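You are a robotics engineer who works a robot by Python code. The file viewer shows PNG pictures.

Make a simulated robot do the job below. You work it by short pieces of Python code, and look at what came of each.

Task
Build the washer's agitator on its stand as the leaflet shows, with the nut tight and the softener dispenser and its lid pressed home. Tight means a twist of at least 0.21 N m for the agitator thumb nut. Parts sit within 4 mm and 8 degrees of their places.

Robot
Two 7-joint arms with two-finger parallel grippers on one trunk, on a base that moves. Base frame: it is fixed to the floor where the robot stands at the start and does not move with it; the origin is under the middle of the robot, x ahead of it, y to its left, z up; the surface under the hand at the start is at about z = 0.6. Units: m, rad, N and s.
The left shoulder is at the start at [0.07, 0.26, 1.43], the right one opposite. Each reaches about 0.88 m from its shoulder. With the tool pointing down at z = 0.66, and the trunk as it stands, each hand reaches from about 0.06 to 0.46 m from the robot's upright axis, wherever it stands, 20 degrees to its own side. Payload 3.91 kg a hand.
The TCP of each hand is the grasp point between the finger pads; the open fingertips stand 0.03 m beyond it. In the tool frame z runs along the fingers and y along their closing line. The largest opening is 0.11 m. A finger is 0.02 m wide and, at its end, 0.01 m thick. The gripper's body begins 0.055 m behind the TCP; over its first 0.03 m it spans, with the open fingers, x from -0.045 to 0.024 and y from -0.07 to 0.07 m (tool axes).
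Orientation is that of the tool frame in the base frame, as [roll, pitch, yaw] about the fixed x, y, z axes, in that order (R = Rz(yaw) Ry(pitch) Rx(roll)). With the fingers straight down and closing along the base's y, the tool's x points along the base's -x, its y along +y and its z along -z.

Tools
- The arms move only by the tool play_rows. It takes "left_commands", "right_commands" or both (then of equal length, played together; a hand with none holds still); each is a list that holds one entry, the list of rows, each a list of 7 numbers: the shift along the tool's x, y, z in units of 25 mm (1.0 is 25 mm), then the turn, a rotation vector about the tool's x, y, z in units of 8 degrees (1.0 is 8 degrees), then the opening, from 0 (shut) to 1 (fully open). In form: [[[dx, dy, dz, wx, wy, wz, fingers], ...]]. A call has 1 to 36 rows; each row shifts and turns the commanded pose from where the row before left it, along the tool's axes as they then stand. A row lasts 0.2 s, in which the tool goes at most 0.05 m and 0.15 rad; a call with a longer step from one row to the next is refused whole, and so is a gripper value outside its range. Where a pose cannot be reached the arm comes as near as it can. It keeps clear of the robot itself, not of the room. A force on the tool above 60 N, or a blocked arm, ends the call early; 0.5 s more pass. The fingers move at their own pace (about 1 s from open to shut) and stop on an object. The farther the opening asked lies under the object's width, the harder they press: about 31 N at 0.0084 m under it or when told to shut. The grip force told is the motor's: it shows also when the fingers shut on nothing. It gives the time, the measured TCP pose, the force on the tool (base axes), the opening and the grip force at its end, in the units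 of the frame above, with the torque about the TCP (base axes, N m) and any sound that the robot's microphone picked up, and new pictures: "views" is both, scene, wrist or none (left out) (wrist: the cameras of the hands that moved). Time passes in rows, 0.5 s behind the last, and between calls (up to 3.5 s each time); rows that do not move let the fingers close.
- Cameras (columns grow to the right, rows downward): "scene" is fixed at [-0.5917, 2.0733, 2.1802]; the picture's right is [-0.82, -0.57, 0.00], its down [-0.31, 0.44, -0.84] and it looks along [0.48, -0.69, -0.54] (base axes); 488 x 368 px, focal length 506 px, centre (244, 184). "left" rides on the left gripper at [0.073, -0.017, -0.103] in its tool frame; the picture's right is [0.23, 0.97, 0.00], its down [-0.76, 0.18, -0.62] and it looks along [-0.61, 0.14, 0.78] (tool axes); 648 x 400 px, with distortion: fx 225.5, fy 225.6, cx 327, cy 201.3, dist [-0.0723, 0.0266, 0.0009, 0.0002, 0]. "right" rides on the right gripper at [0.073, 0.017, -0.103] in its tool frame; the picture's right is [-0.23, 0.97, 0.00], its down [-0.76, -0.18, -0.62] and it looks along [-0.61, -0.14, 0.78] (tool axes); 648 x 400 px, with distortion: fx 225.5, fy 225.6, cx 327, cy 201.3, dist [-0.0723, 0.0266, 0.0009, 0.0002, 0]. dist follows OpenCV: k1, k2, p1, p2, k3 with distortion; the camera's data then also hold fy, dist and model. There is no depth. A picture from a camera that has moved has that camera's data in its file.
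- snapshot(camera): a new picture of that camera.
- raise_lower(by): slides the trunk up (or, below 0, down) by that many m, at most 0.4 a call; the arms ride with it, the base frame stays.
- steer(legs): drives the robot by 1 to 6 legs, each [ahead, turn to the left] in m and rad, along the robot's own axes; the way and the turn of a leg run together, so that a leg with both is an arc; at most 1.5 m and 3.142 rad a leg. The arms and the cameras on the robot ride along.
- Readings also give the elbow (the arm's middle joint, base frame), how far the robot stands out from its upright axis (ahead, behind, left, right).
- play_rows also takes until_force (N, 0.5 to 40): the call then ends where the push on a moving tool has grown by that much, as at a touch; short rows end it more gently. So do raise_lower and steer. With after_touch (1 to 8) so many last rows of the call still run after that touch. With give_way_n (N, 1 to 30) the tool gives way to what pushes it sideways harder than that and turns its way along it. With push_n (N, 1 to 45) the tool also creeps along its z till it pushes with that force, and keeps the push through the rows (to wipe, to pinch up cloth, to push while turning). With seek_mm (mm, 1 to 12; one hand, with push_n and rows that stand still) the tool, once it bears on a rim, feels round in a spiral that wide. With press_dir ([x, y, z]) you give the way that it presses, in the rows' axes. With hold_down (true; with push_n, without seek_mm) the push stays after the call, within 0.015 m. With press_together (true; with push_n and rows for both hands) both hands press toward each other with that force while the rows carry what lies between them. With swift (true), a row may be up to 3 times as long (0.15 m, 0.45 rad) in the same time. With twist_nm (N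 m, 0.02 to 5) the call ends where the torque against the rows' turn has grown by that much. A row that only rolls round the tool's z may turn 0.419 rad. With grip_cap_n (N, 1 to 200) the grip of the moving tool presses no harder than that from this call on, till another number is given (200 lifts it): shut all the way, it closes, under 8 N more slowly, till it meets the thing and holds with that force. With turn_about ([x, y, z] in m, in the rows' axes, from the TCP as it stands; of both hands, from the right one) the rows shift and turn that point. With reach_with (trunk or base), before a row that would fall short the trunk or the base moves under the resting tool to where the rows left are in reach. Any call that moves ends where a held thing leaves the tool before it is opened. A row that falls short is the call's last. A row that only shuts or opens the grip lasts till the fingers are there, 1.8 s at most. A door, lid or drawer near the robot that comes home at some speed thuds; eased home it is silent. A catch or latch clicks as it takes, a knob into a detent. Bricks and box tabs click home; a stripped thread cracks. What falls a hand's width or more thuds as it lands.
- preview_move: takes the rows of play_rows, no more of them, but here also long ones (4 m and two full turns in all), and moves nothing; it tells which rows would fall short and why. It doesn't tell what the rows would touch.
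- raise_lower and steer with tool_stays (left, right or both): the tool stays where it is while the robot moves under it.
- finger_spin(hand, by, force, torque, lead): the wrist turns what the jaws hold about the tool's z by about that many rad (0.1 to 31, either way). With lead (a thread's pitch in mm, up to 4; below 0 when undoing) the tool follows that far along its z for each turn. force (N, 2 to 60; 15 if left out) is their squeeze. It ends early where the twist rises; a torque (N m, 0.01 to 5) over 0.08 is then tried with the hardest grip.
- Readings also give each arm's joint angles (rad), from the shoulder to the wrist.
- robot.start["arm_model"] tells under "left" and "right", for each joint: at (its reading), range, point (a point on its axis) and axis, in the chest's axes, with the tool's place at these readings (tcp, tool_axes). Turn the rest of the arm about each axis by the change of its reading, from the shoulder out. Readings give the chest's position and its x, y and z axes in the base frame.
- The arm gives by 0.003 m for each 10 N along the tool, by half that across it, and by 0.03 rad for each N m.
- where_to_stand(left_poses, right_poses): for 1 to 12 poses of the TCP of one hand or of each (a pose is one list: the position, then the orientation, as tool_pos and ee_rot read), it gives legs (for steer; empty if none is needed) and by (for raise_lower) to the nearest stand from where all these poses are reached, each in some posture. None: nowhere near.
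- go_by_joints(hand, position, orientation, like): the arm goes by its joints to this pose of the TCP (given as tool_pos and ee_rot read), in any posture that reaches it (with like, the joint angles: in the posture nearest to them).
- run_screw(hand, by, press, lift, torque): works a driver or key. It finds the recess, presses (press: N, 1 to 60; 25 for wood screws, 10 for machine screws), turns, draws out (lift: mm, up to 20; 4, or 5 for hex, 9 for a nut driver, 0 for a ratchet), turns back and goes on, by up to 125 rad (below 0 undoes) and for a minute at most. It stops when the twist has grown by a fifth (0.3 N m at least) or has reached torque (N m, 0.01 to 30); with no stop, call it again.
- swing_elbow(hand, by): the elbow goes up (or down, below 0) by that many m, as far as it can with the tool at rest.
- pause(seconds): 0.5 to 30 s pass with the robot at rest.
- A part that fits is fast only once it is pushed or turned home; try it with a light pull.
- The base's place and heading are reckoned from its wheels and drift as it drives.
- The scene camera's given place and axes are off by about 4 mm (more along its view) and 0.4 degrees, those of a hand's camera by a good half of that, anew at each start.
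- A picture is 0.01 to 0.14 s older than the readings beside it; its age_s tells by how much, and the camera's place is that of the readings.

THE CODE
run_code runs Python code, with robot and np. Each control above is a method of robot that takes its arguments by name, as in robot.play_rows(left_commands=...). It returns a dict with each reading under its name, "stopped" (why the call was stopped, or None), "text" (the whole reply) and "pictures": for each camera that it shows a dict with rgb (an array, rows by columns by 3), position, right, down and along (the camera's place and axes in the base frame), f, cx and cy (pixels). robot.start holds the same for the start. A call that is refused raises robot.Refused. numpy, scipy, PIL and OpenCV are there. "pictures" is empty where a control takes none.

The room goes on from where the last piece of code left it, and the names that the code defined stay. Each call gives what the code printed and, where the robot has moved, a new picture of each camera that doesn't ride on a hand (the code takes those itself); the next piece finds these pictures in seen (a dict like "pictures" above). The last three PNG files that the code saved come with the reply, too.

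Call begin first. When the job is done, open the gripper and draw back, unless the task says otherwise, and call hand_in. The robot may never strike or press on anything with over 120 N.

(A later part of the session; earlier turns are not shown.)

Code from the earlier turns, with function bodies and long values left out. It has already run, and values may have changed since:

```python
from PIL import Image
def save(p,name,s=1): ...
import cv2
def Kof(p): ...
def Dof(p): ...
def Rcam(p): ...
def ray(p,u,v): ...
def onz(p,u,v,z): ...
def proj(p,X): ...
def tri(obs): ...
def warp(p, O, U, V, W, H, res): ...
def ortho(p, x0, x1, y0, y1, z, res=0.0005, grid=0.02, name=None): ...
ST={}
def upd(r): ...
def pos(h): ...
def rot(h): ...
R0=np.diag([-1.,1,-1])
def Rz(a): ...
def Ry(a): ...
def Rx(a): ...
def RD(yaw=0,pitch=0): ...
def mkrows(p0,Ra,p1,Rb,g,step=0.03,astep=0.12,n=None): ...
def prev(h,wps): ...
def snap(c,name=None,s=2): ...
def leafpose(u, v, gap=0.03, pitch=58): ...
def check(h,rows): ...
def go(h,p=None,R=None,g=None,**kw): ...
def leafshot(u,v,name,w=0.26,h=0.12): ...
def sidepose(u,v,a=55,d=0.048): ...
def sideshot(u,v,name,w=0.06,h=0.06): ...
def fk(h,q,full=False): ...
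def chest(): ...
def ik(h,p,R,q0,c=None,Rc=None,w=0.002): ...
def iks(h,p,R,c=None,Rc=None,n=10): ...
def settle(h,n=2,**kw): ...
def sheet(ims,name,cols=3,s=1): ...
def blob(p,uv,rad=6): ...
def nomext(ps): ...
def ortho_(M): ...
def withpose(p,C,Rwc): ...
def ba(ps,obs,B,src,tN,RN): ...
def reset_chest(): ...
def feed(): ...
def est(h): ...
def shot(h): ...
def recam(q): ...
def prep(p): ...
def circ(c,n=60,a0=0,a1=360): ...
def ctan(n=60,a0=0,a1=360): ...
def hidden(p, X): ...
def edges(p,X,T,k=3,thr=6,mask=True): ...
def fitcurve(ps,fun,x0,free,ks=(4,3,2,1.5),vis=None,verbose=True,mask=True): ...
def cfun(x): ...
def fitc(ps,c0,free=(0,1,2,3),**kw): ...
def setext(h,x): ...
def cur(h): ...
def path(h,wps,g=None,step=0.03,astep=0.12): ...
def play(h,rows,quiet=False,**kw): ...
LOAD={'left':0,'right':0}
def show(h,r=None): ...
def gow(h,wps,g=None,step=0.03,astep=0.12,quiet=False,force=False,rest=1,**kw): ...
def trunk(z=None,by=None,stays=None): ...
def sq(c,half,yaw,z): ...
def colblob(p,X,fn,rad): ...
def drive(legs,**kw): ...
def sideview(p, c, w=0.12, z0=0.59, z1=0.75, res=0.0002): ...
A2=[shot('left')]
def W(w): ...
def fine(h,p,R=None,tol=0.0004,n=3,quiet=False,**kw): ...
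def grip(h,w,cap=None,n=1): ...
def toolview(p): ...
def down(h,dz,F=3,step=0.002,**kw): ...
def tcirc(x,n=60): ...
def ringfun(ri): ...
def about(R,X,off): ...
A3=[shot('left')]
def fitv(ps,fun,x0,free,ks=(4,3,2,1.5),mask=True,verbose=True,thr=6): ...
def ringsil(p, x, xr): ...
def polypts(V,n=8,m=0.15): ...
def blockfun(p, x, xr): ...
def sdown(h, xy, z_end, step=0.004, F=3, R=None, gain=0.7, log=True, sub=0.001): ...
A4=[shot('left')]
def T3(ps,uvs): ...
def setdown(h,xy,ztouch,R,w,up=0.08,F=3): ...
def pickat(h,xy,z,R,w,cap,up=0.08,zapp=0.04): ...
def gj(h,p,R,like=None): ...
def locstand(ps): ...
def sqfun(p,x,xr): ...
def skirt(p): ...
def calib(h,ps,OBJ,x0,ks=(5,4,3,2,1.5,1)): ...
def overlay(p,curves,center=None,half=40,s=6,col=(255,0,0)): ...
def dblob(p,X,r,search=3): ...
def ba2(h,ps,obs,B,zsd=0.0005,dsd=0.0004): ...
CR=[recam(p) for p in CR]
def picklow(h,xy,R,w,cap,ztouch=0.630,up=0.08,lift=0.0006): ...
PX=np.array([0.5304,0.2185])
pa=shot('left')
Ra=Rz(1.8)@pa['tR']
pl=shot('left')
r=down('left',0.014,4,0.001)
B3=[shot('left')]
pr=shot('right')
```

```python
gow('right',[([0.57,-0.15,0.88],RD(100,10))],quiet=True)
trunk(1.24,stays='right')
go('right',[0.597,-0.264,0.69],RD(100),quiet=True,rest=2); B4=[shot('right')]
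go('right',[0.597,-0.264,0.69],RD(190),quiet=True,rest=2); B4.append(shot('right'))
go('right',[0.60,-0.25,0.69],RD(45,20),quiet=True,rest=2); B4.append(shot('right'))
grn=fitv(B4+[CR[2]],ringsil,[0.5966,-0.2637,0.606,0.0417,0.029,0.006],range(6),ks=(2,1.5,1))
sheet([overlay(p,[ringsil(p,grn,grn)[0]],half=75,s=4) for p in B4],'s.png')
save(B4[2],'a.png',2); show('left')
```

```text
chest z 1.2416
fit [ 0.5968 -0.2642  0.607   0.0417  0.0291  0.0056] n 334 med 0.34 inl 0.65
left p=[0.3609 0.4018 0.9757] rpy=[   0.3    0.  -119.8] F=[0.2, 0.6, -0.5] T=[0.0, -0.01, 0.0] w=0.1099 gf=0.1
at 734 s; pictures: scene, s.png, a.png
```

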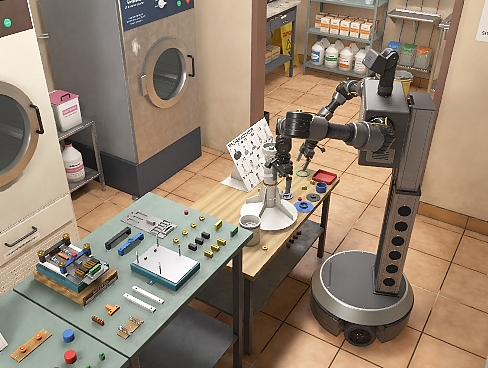

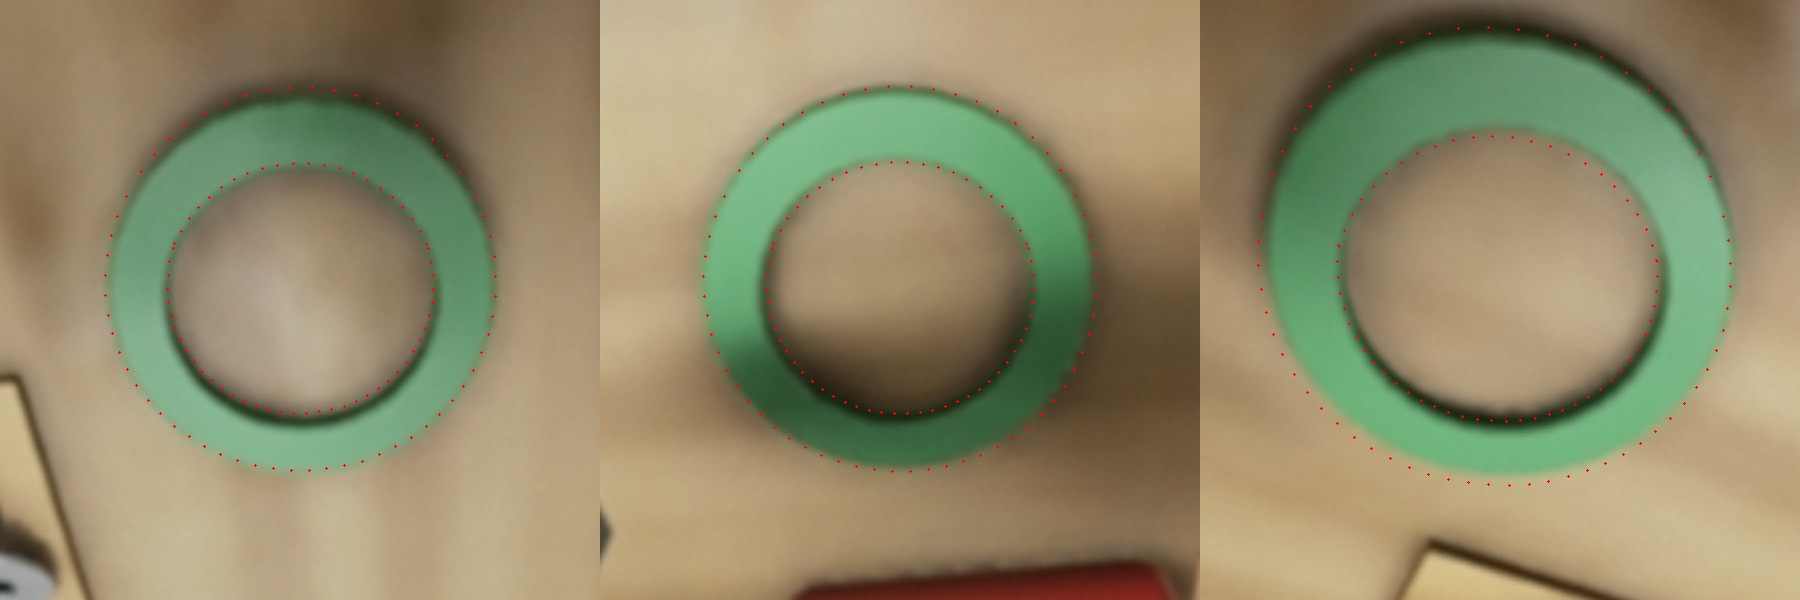

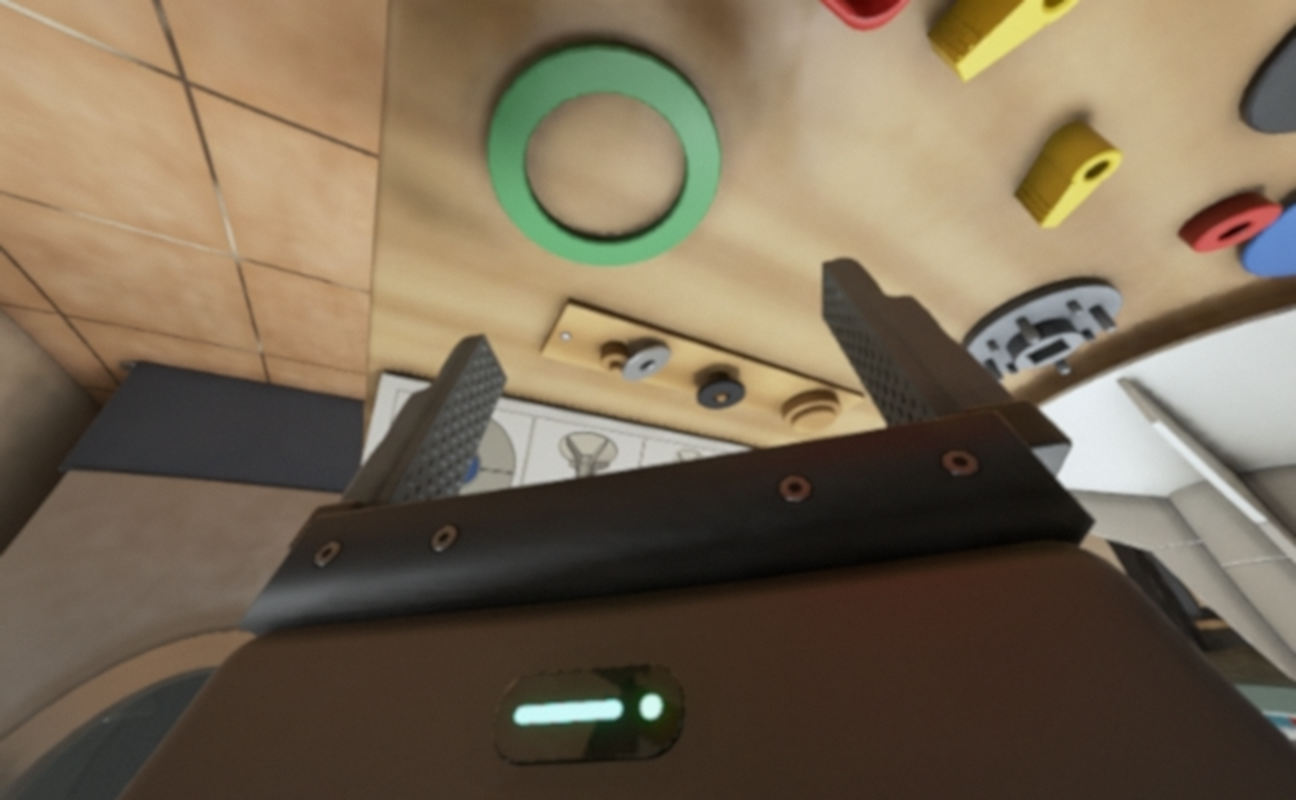

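```python
Rg=RD(180)
go('right',[0.597,-0.26,0.70],RD(110),quiet=True)
zg=picklow('right',grn[:2],Rg,0.098,12,up=0.10,lift=0.0025)
pt=toolview(shot('right')); gh=fitv([pt],ringsil,[0,0,0.6065-zg,0.041,0.0291,0.0065],(0,1,2,4,5),ks=(3,2,1),mask=False); print(zg)
Image.fromarray(overlay(pt,[ringsil(pt,gh,gh)[0]],half=90,s=4)).save('s.png')
```

```text
right p=[ 0.5969 -0.2639  0.6302] rpy=[  0.   -0.  179.8] F=[-0.5, 0.2, 0.7] T=[0.03, 0.0, 0.03] w=0.0984 gf=0.1 STOP:stopped in row 7 (right hand): the force on the tool changed by as much as was asked; the commanded pose now lies on the row's line, as far along as the tool got | stopped in row 7 (right hand): the force on the tool changed by as much as was asked; the commanded pose now lies on the row's line, as far along as the tool got
right p=[ 0.5967 -0.2635  0.6322] rpy=[  0.   -0.  179.8] F=[0.2, 0.2, -0.2] T=[0.02, 0.03, -0.05] w=0.0984 gf=0.1
right p=[ 0.5969 -0.2641  0.6323] rpy=[  0.1  -0.1 179.8] F=[0.4, -0.2, 1.1] T=[0.02, 0.0, 0.03] w=0.0824 gf=12.4
right p=[ 0.5952 -0.2628  0.7317] rpy=[  0.   -0.1 179.8] F=[0.1, -0.2, 0.6] T=[-0.01, 0.01, -0.02] w=0.0824 gf=11.7
fit [-0.0007  0.0002 -0.0243  0.041   0.0288  0.0047] n 115 med 0.14 inl 0.81
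0.6322595158672324
at 750 s; pictures: scene, s.png
```

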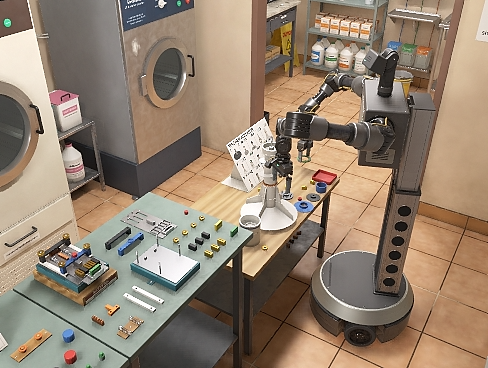

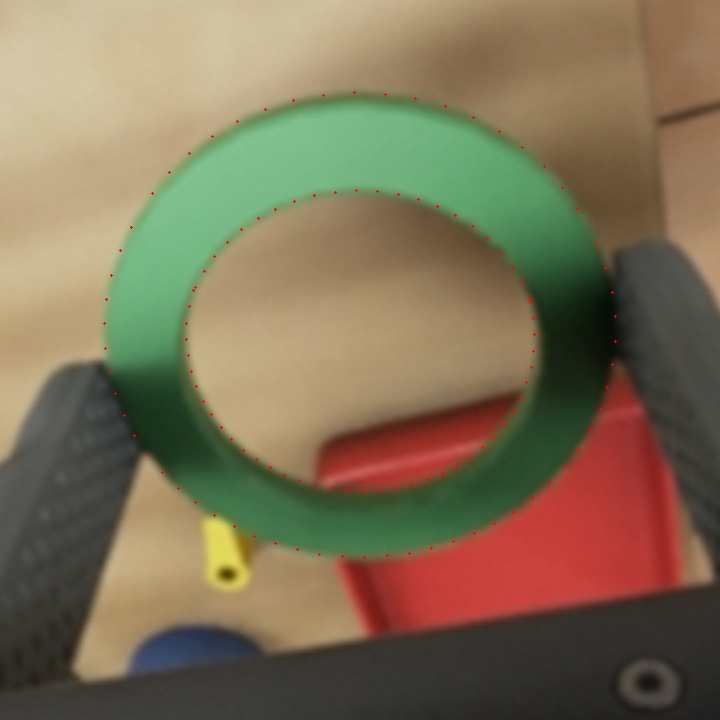

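```python
gh=fitv([pt],ringsil,[0,0,-0.0263,0.0416,0.0292,0.006],(0,1,2),ks=(2,1),mask=False)
trunk(1.40)
Rl=RD(150,-80)
gow('left',[([0.30,0.42,1.12],RD(-210,-20)),(about(Rl,[*PX,1.03],[0,0,0.15]),Rl)],quiet=True)
Rr_=RD(100)
gow('right',[([0.58,-0.05,1.05],RD(120)),([0.56,0.05,1.15],Rr_),([*PX,1.135],Rr_)],quiet=True)
print(ST['right_joint angles'])
fine('right',[*PX,1.075],Rr_,step=0.01)
pr=shot('right'); pl=shot('left')
rim=fitc([pl],[*PX,1.016,0.0472],free=(0,1,2),ks=(3,2,1))
sheet([overlay(pr,[circ(rim)],half=85,s=4.5),overlay(pl,[circ(rim)],half=85,s=4.5)],'s.png')
```

```text
fit [ 0.0005 -0.0001 -0.0259  0.0416  0.0292  0.006 ] n 113 med 0.35 inl 0.71
chest z 1.4003
[1.777, -0.045, -1.95, 1.412, -1.222, 0.26, 1.719]
right p=[0.5294 0.2193 1.0759] rpy=[-0.1 -0.2 99.7] F=[0.0, -0.1, 0.1] T=[-0.01, -0.01, 0.02] w=0.0824 gf=11.9
fit [0.5413 0.2126 1.0102 0.0472] n 44 med 0.29 inl 0.7
at 766 s; pictures: scene, s.png
```

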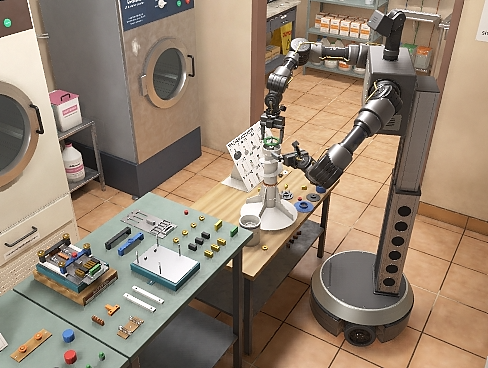

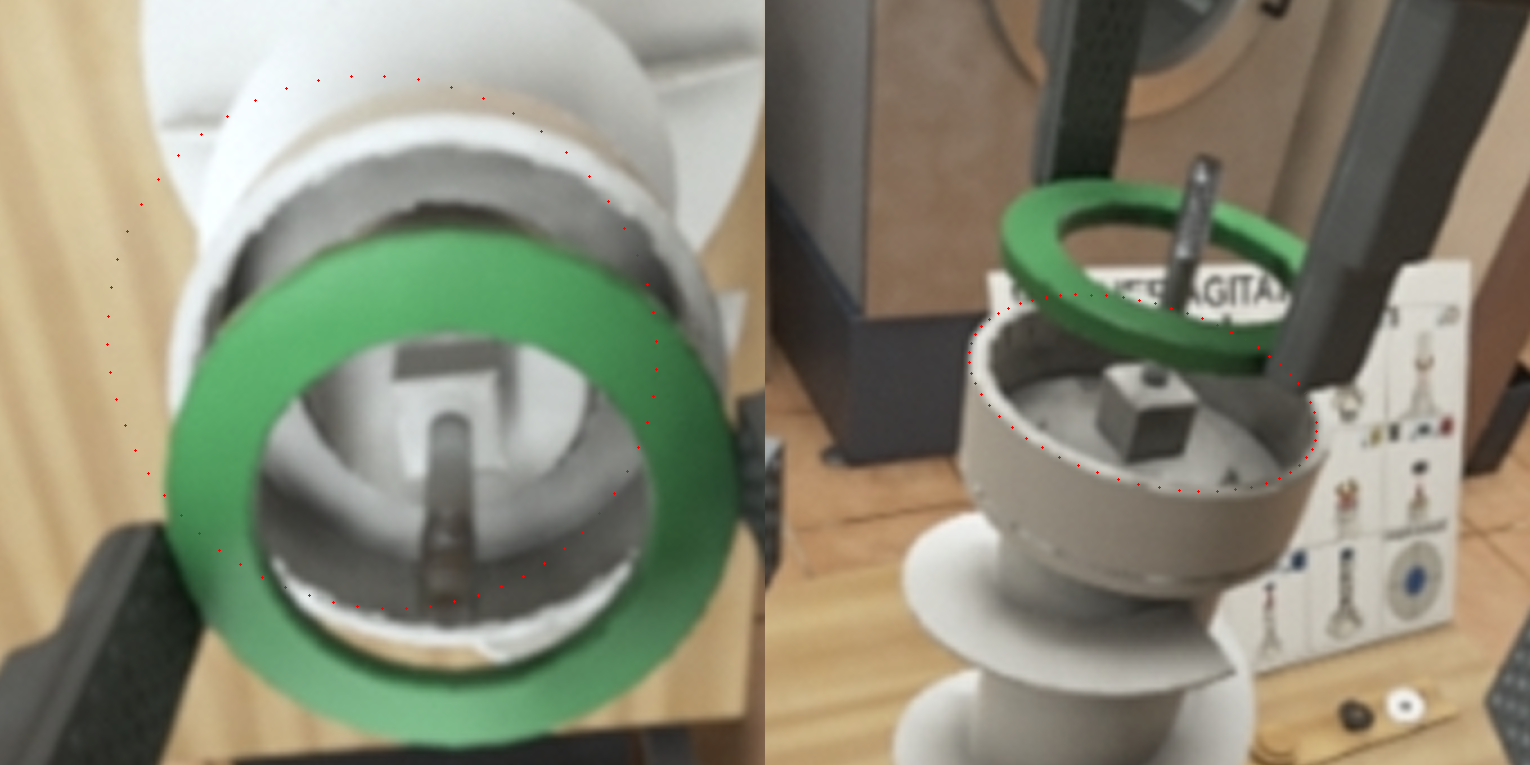

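```python
def notcol(fn,dil=3):
    def vis(p,X,x):
        m=cv2.dilate(fn(np.asarray(p['rgb']).astype(float)).astype(np.uint8),np.ones((2*dil+1,)*2,np.uint8))
        uv=np.clip(np.round(proj(p,X)).astype(int),0,[647,399]); return m[uv[:,1],uv[:,0]]==0
    return vis
isgreen=lambda w:(w[...,1]>1.25*w[...,0])&(w[...,1]>30)
ri=fitc([pr,pl],[*PX,1.015,0.0426],free=(0,1,2),ks=(4,3,2,1),vis=notcol(isgreen))
rr=fitc([pr],ri,free=(0,1),ks=(2,1),vis=notcol(isgreen))
gw=pr['tp']+pr['tR']@(R0.T@gh[:3]); print('ring top centre',gw)
sheet([overlay(pr,[circ(ri)],half=85,s=4.5),overlay(pl,[circ(ri),circ([*gw,0.0416])],half=85,s=4.5)],'s.png')
```

```text
fit [0.5305 0.2171 1.0174 0.0426] n 64 med 0.24 inl 0.72
fit [0.5302 0.2166 1.0174 0.0426] n 33 med 0.47 inl 0.55
ring top centre [0.5295 0.2197 1.0499]
at 766 s; pictures: s.png
```

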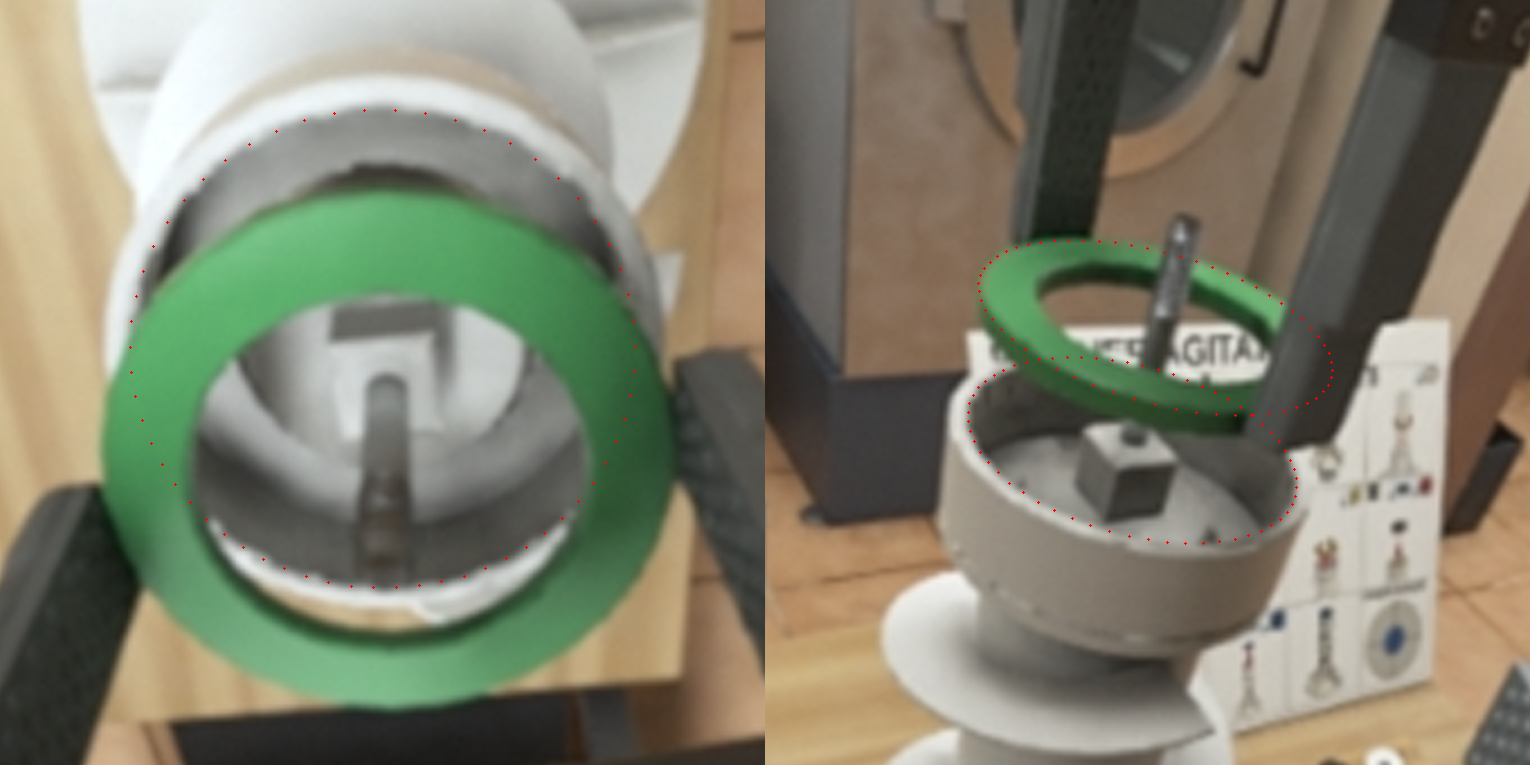

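```python
go('right',[0.5304,0.2167,1.058],Rr_,step=0.004,until_force=2.5,rest=0,quiet=True)
fine('right',[0.5304,0.2167,1.053],Rr_,tol=0.0003)
pr=shot('right'); pl=shot('left')
gw=pr['tp']+pr['tR']@(R0.T@gh[:3]); print('ring top centre',gw)
ro=np.r_[ri[:3],0.0472]
sheet([overlay(pr,[circ(ro)],half=85,s=4.5),overlay(pl,[circ(ri),circ([*gw,0.0416])],half=60,s=6.4)],'s.png')
```

```text
right p=[0.5314 0.217  1.0538] rpy=[  0.    0.1 100. ] F=[-0.3, 0.2, 0.7] T=[0.01, -0.02, 0.01] w=0.0824 gf=11.8
ring top centre [0.5313 0.2174 1.0278]
at 770 s; pictures: scene, s.png
```

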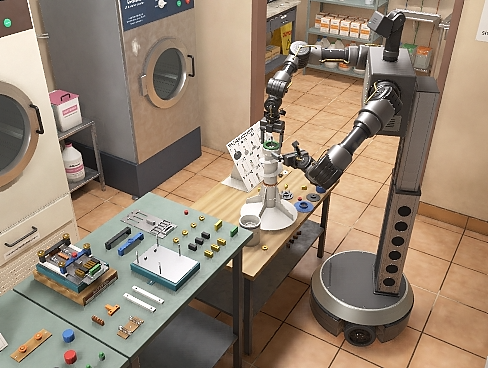

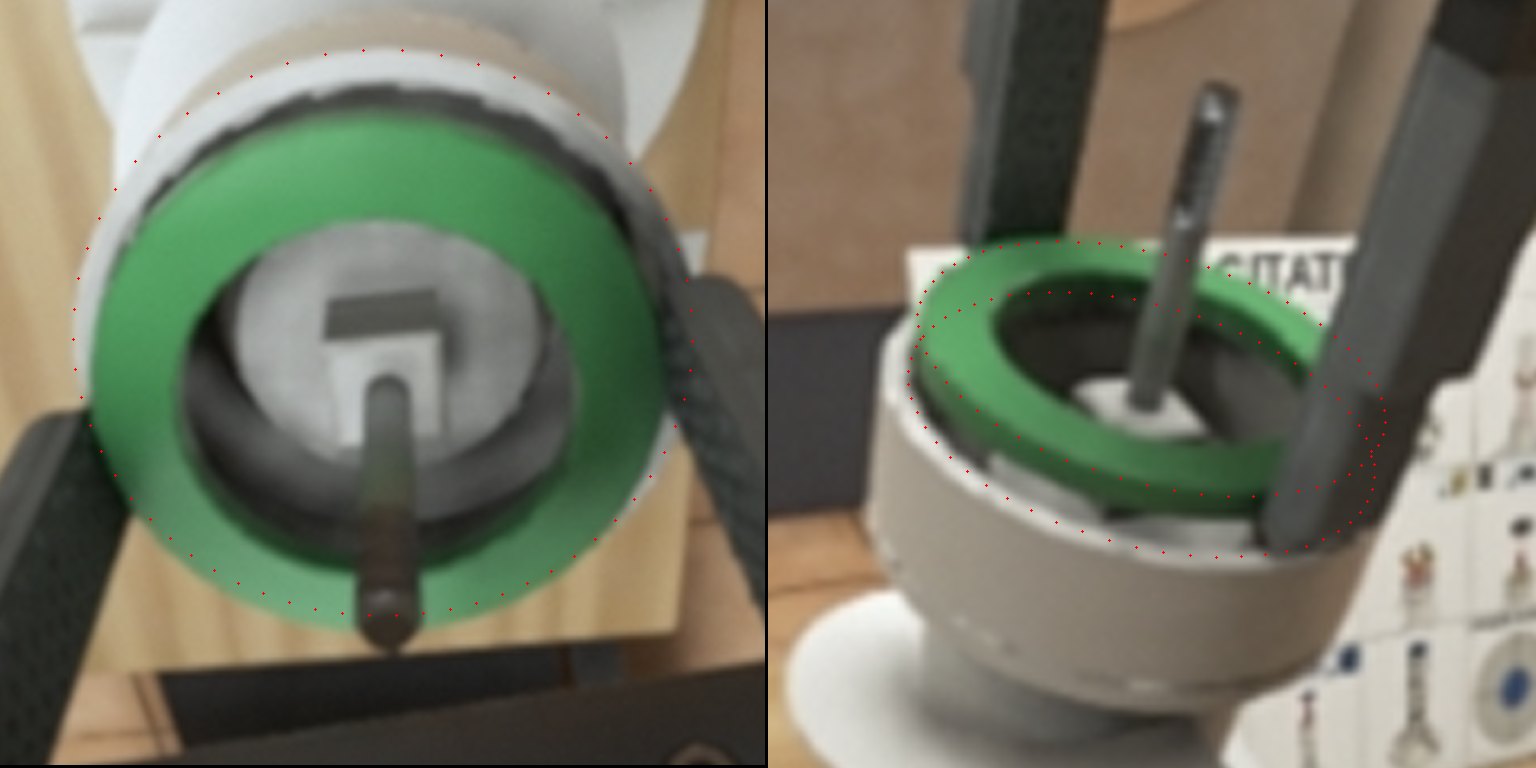

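```python
go('right',cur('right')[0]+[-0.0005,-0.0002,0],None,quiet=True)
r=down('right',0.0085,1.8,0.0006)
pr=shot('right'); pl=shot('left')
gw=pr['tp']+pr['tR']@(R0.T@gh[:3]); print('ring top centre',gw)
sheet([overlay(pr,[circ(ro)],half=85,s=4.5),overlay(pl,[circ([*gw,0.0416])],half=60,s=6.4)],'s.png')
```

```text
right p=[0.5307 0.2167 1.0486] rpy=[ 0.1  0.1 99.9] F=[-0.4, -0.7, 0.1] T=[0.02, 0.05, -0.02] w=0.0824 gf=11.4 STOP:stopped in row 10 (right hand): the force on the tool changed by as much as was asked; the commanded pose now lies on the row's line, as far along as the tool got | stopped in row 10 (right hand): the force on the tool changed by as much as was asked; the commanded pose now lies on the row's line, as far along as the tool got
ring top centre [0.5306 0.217  1.0223]
at 773 s; pictures: scene, s.png
```

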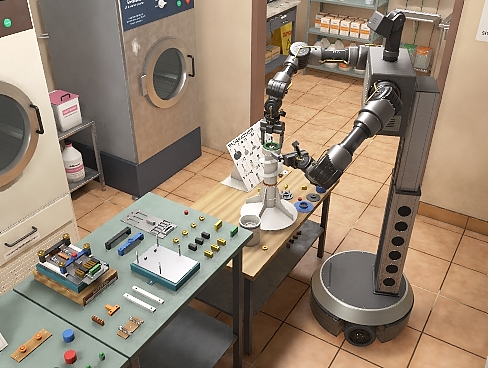

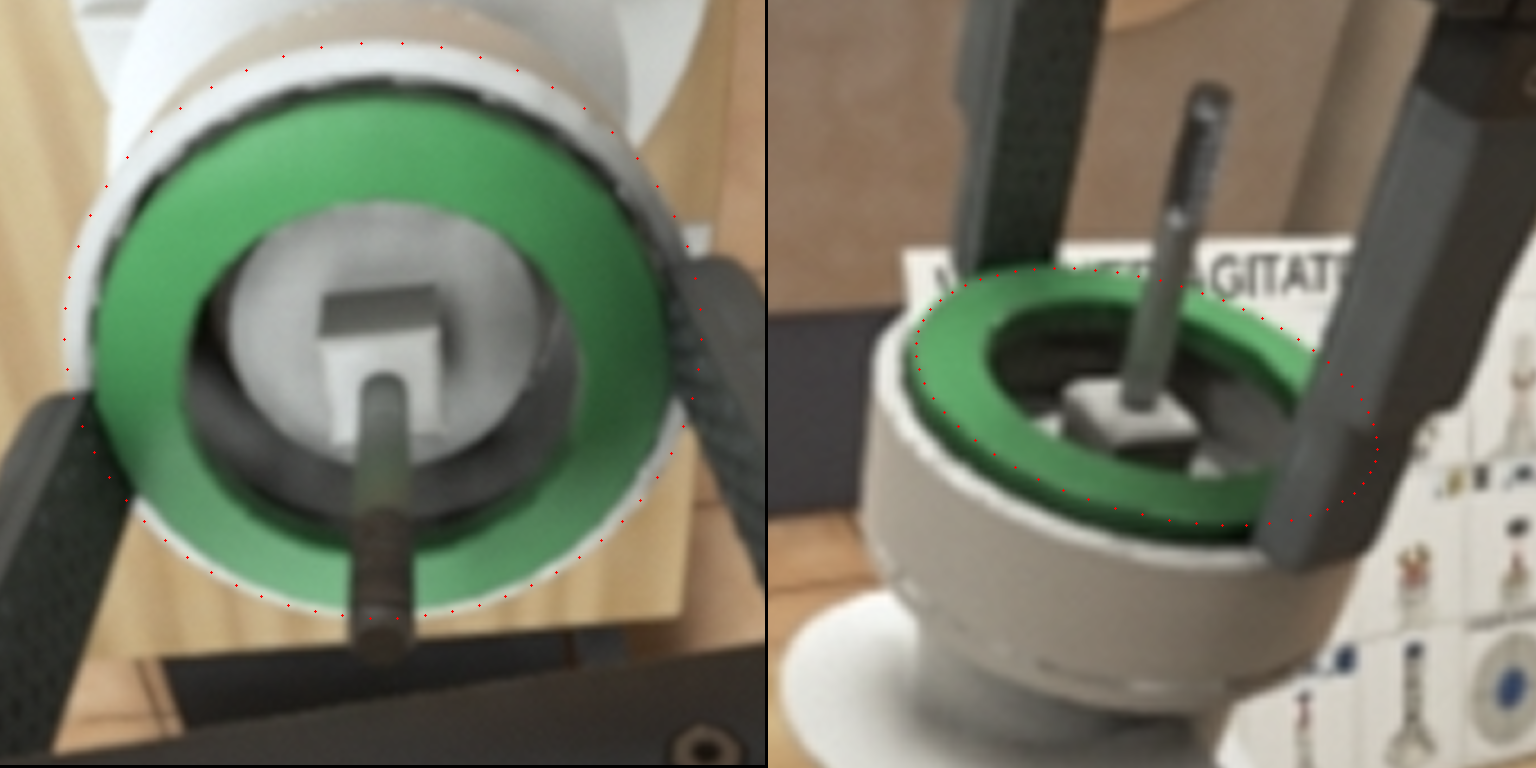

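```python
grip('right',0.10)
go('right',cur('right')[0]+[0,0,0.02],None,step=0.01,quiet=True,rest=2)
B5=[shot('right')]
go('right',None,RD(190),quiet=True,rest=2); B5.append(shot('right'))
gi=fitc(B5,[0.5305,0.2171,0.998,0.0292],free=(0,1,2),ks=(4,3,2,1))
sheet([overlay(p,[circ(gi)],half=75,s=5) for p in B5],'s.png')
```

```text
right p=[0.5299 0.216  1.0478] rpy=[  0.1   0.1 100. ] F=[0.1, -0.3, 0.5] T=[0.02, 0.02, -0.01] w=0.1005 gf=0.1
fit [0.5289 0.2192 0.9927 0.0292] n 78 med 0.41 inl 0.56
at 777 s; pictures: scene, s.png
```

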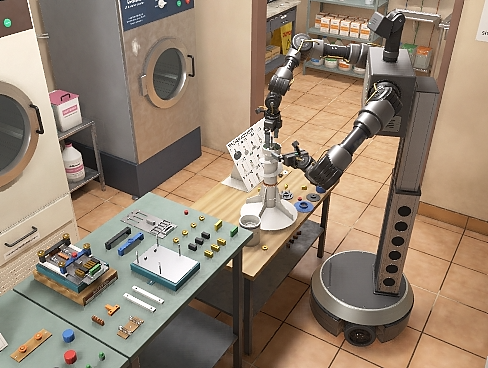

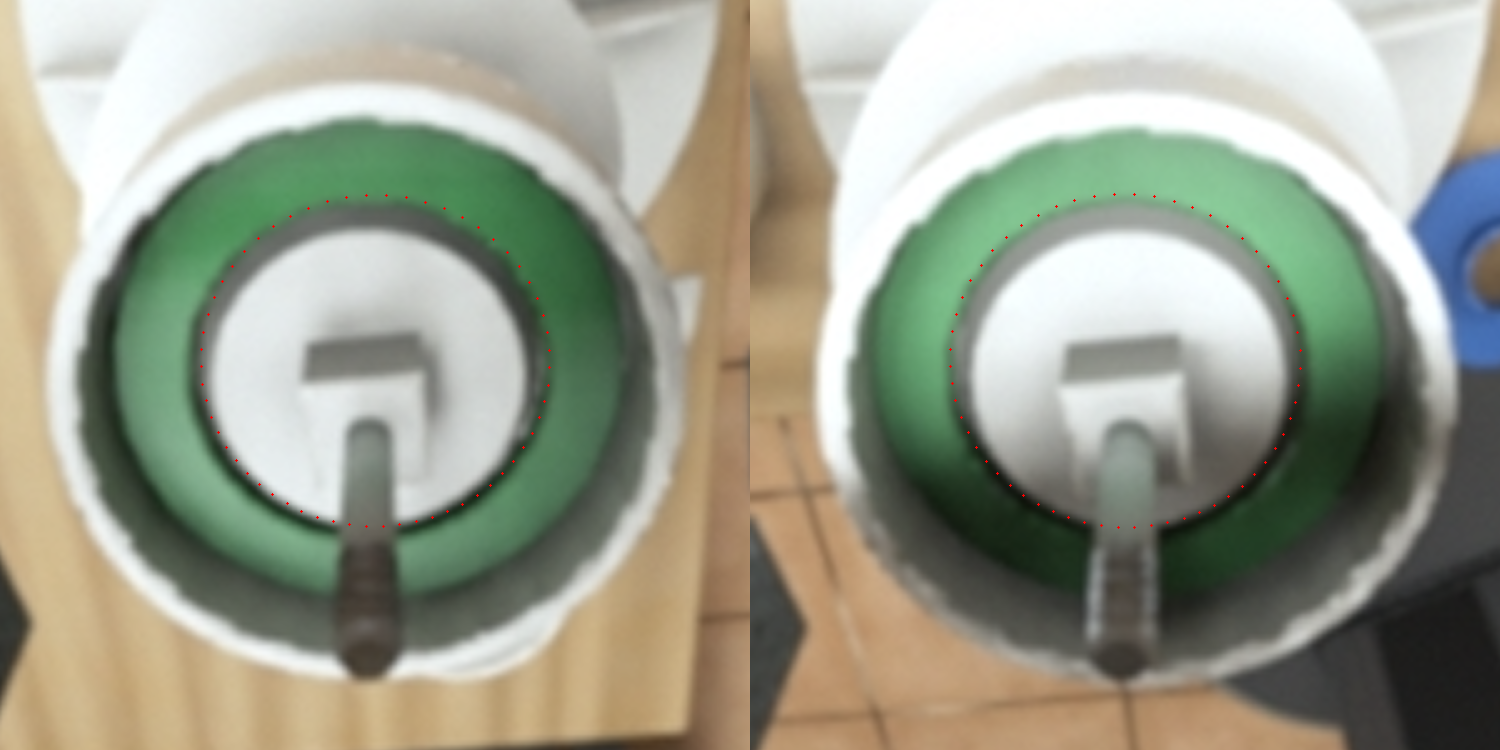

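```python
post=fitc(B5,[0.5303,0.2175,1.0015,0.0248],free=(0,1,2),ks=(2,1.5,1))
sqx=fitv(B5,sqfun,[post[0],post[1],1.017,0.005,0.009],(0,1,2,3),ks=(2,1.5,1)); print(np.degrees(sqx[3]*10))
ims=[overlay(p,[circ(post),sqfun(p,sqx,sqx)[0]],half=45,s=6) for p in B5]
gow('right',[([*PX,1.14],RD(150)),([0.56,0.0,1.12],RD(120)),([0.56,-0.03,0.92],RD(100))],quiet=True)
go('left',[0.33,0.36,1.10],None,quiet=True)
trunk(1.26,stays='right')
go('right',[0.552,0.003,0.675],RD(90),quiet=True,rest=2); B6=[shot('right')]
go('right',[0.552,0.003,0.675],RD(135),quiet=True,rest=2); B6.append(shot('right'))
go('right',[0.552,-0.01,0.675],RD(180),quiet=True,rest=2); B6.append(shot('right'))
ims+=[overlay(p,[],center=[0.552,0.003,0.61],half=67.5,s=4) for p in B6]
sheet(ims[2:]+ims[:2],'s.png')
```

```text
fit [0.5301 0.2181 1.002  0.0248] n 106 med 0.43 inl 0.61
fit [0.5293 0.2183 1.0168 0.006  0.009 ] n 44 med 0.09 inl 0.82
3.4098181203283158
chest z 1.2633
at 793 s; pictures: scene, s.png
```

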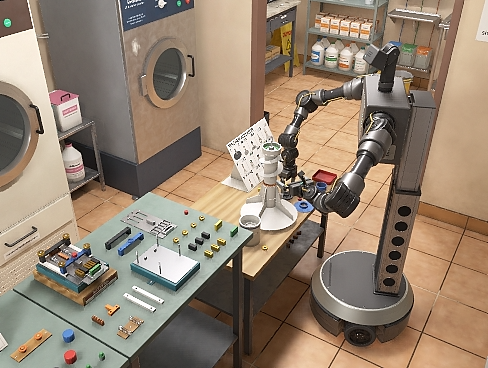

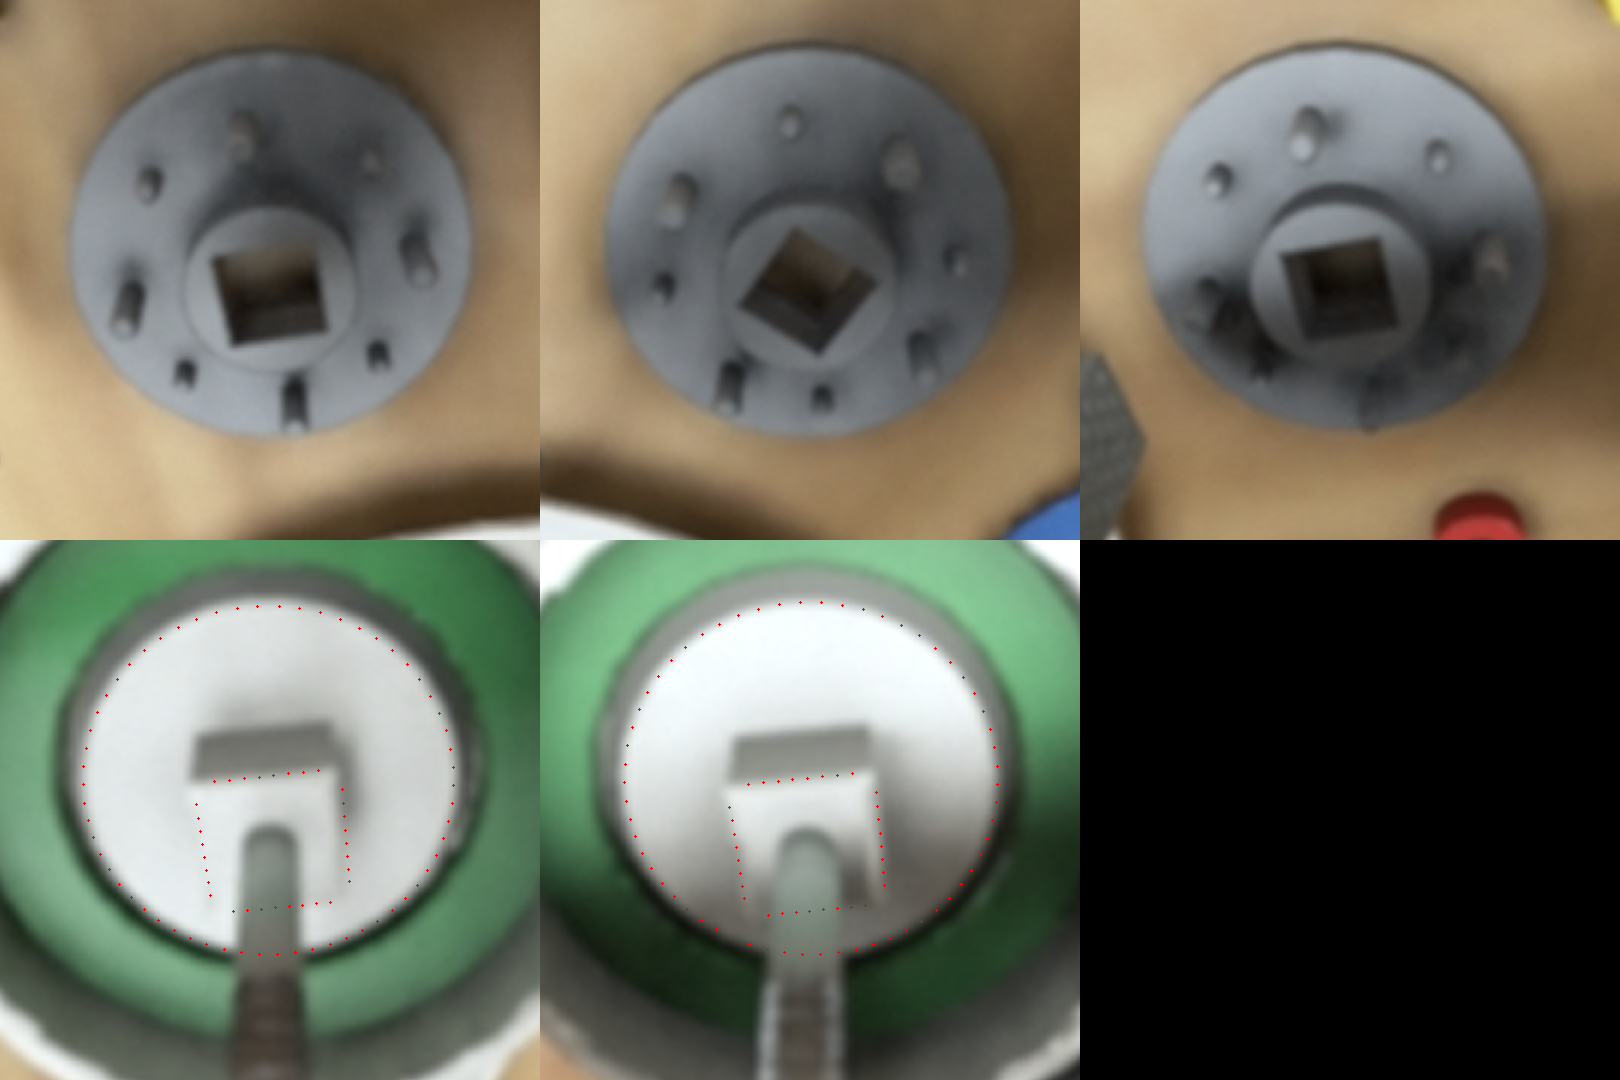

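```python
def ovpix(p,center,half,s,u,v):
    c=proj(p,center)[0]; return (p,c[0]-half+u/s,c[1]-half+v/s)
cc=[0.552,0.003,0.61]
o=lambda i,u,v: ovpix(B6[i],cc,67.5,4,u-540*i,v)
h0=tri([o(0,272,295),o(1,808,292),o(2,1341,288)]); print(h0)
camq=fitv(B6,sqfun,[*h0[0],-0.002,0.0095],range(5),ks=(2,1.5,1)); print(np.degrees(camq[3]*10))
camp=fitv(B6,ringsil,[camq[0],camq[1],0.607,0.04,-1,0.007],(0,1,2,3),ks=(2,1.5,1))
hubc=fitc(B6,[*camq[:3],0.0165],free=(3,),ks=(2,1))
# tall pins (tips), short pins (tips)
for obs in [[o(0,125,322),o(1,677,208),o(2,1303,150)],[o(0,422,272),o(1,925,372),o(2,1372,425)],[o(0,243,145),o(1,901,172),o(2,1492,266)],[o(0,294,427),o(1,727,408),o(2,1195,318)],
            [o(0,148,192),o(1,790,128),o(2,1438,163)],[o(0,184,386),o(1,663,298),o(2,1217,184)],[o(0,379,368),o(1,822,410),o(2,1262,378)]]:
    X,e=tri(obs); d=X[:2]-camq[:2]; print(X,e,np.linalg.norm(d).round(4),np.degrees(np.arctan2(d[1],d[0])).round(1))
sheet([sideview(p,camq,w=0.1,z0=0.58,z1=0.66,res=0.00015) for p in [A3[0],A4[1],pa if 0 else A2[0]]],'s.png')
```

```text
(array([0.552 , 0.0043, 0.618 ]), [0.0003, 0.0003, 0.0002])
fit [ 0.552   0.0043  0.6188 -0.0052  0.0096] n 93 med 0.11 inl 0.96
-2.982670034738792
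fit [ 0.5521  0.004   0.6088  0.0398 -1.      0.007 ] n 171 med 0.31 inl 0.73
fit [0.552  0.0043 0.6188 0.0172] n 147 med 0.37 inl 0.65
[0.5805 0.0022 0.6211] [0.0001, 0.0008, 0.0009] 0.0287 -4.1
[0.5233 0.005  0.6219] [0.0003, 0.0006, 0.0008] 0.0286 178.5
[ 0.5505 -0.0247  0.6192] [0.0002, 0.0002, 0.0004] 0.029 -93.0
[0.5537 0.033  0.6216] [0.0002, 0.0005, 0.0005] 0.0287 86.5
[ 0.5701 -0.0189  0.6135] [0.0002, 0.0003, 0.0001] 0.0294 -52.0
[0.5752 0.022  0.614 ] [0.0005, 0.0007, 0.0007] 0.0292 37.4
[0.5343 0.0269 0.6147] [0.0003, 0.0003, 0.0003] 0.0287 127.9
at 793 s; pictures: s.png
```

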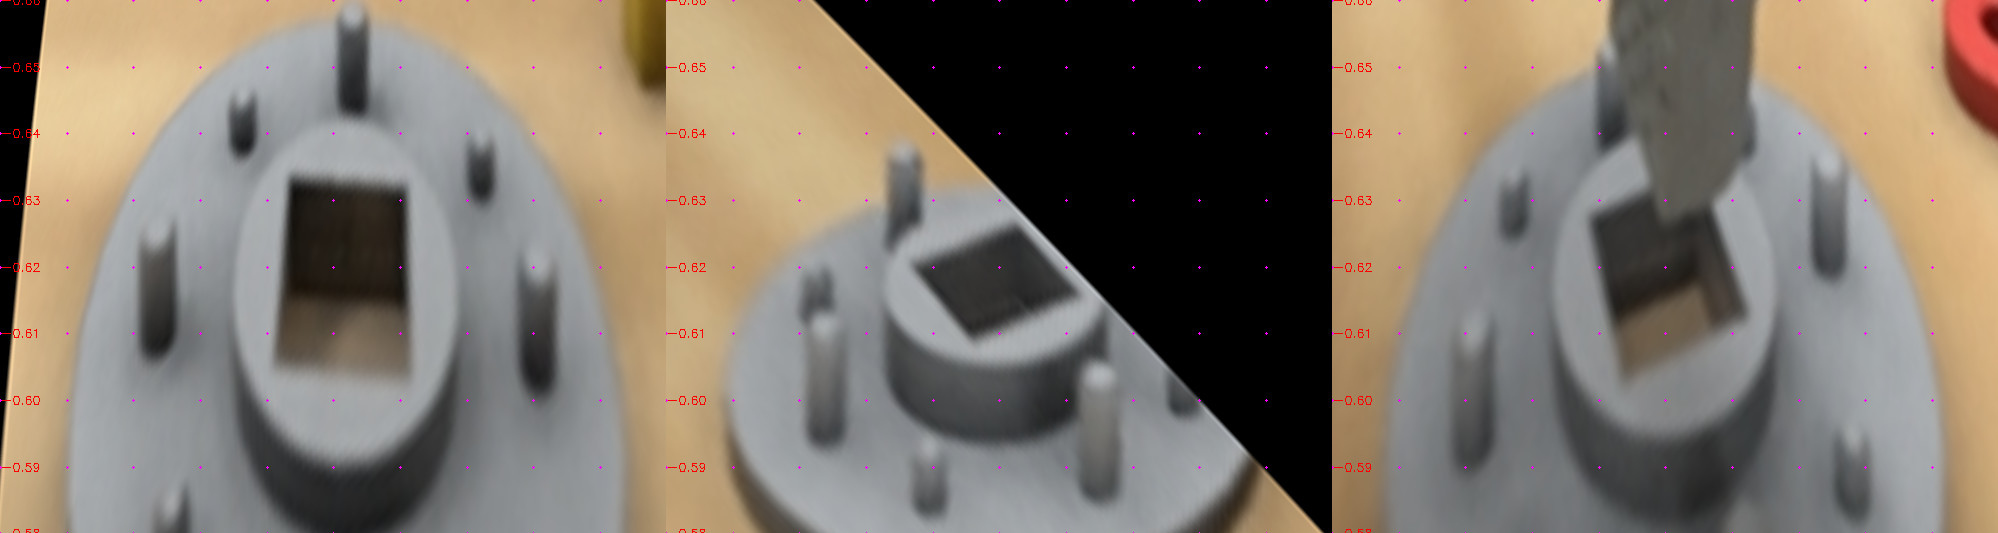

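```python
Rg=RD(132)
zg=pickat('right',camq[:2],0.6448,Rg,0.044,20,up=0.0,zapp=0.035)
pa=shot('right')
go('right',cur('right')[0]+[0,0,0.07],None,step=0.01,rest=2)
pt=toolview(shot('right'))
ch=fitv([pt],sqfun,[0,0,0.6188-zg,np.radians(45)/10,0.0096],(0,1,3),ks=(3,2,1),mask=False); print(np.degrees(ch[3]*10))
cp=fitv([pt],ringsil,[0,0,0.607-zg,0.040,-1,0.007],(0,1),ks=(2,1))
sheet([overlay(toolview(pa),[sqfun(pt,ch,ch)[0]],half=75,s=5),overlay(pt,[sqfun(pt,ch,ch)[0],ringsil(pt,cp,cp)[0]],center=ch[:3],half=75,s=5)],'s.png')
```

```text
right p=[0.5518 0.004  0.6453] rpy=[  0.1   0.  131.7] F=[1.8, -1.4, 10.4] T=[-0.1, 0.06, 0.03] w=0.0440 gf=0.0
right p=[0.5516 0.005  0.645 ] rpy=[ -0.2  -0.1 132. ] F=[-0.4, -1.4, 8.6] T=[-0.09, 0.05, 0.0] w=0.0333 gf=18.2
right p=[0.5514 0.0045 0.7126] rpy=[ -0.3  -0.2 132.1] F=[0.2, -0.1, -1.2] T=[-0.02, 0.02, 0.01] w=0.0333 gf=17.6
fit [ 0.     -0.0001 -0.0262  0.0786  0.0096] n 28 med 0.24 inl 0.93
45.03692837519125
fit [ 0.     -0.0015 -0.038   0.04   -1.      0.007 ] n 28 med 0.3 inl 0.71
at 803 s; pictures: scene, s.png
```

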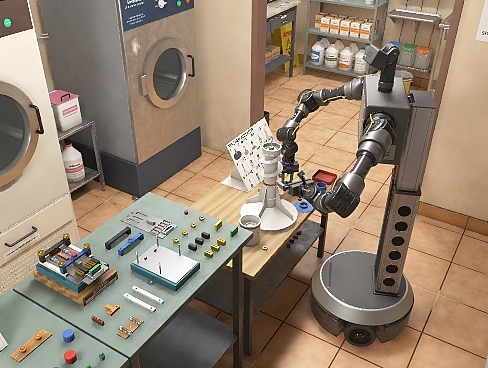

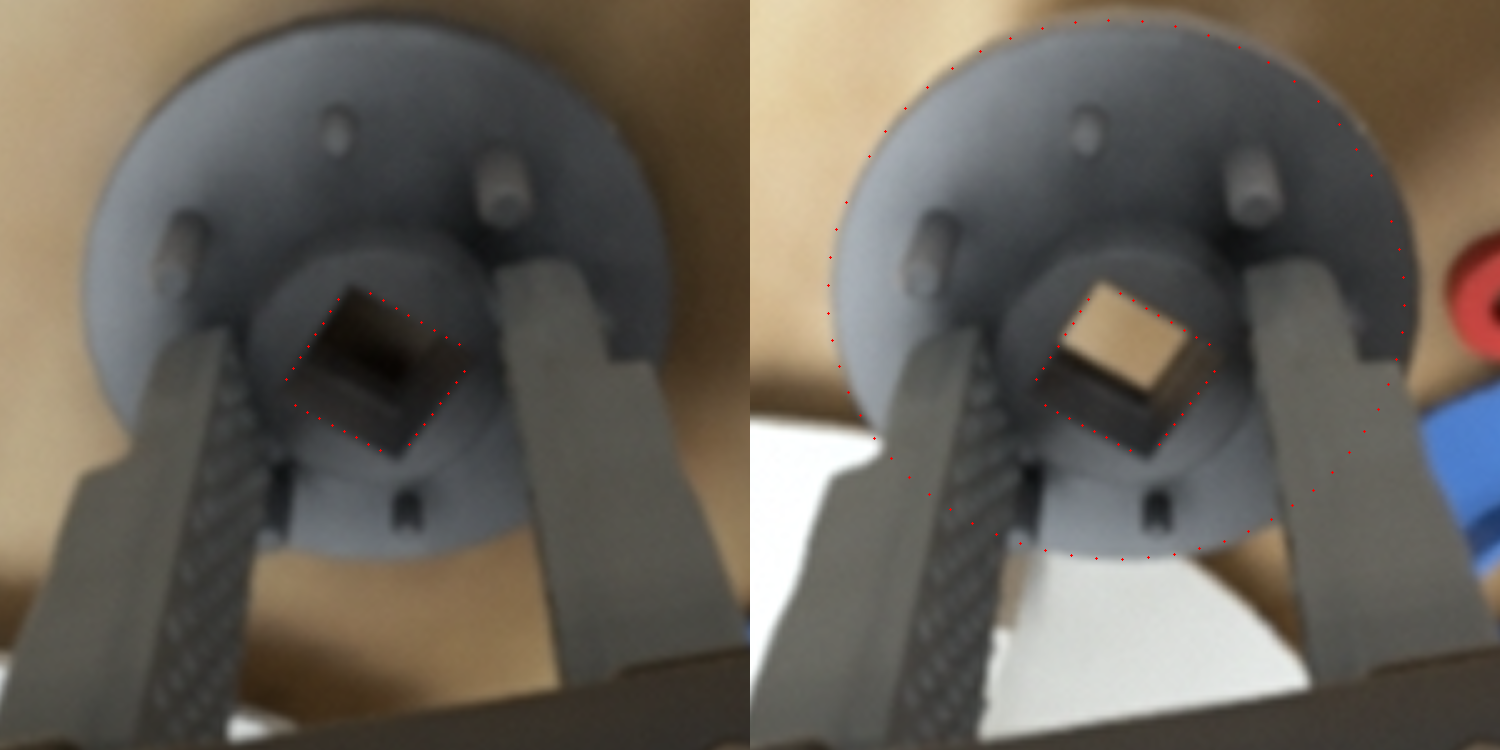

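```python
go('right',[0.56,-0.03,0.85],None,quiet=True)
trunk(1.40)
go('left',about(Rl,[*PX,1.045],[0,0,0.15]),Rl,quiet=True)
Rp=RD(138.3); QX=np.array([0.5297,0.2182])
gow('right',[([0.56,0.0,1.15],Rp),([*QX,1.15],Rp)],quiet=True)
fine('right',[*QX,1.128],Rp)
pr=shot('right'); pl=shot('left')
sheet([overlay(pr,[circ([*QX,1.071,0.004],16),circ(ro)],center=[*QX,1.071],half=85,s=4.5),overlay(pl,[circ([*QX,1.071,0.004],16),sqfun(0,np.r_[QX,sqx[2:]],0)[0]],half=60,s=6.4)],'s.png')
```

```text
chest z 1.3994
right p=[0.53   0.2181 1.1277] rpy=[ -0.2  -0.2 138.4] F=[-0.6, -0.3, -1.0] T=[0.04, 0.0, 0.0] w=0.0333 gf=17.9
at 813 s; pictures: scene, s.png
```

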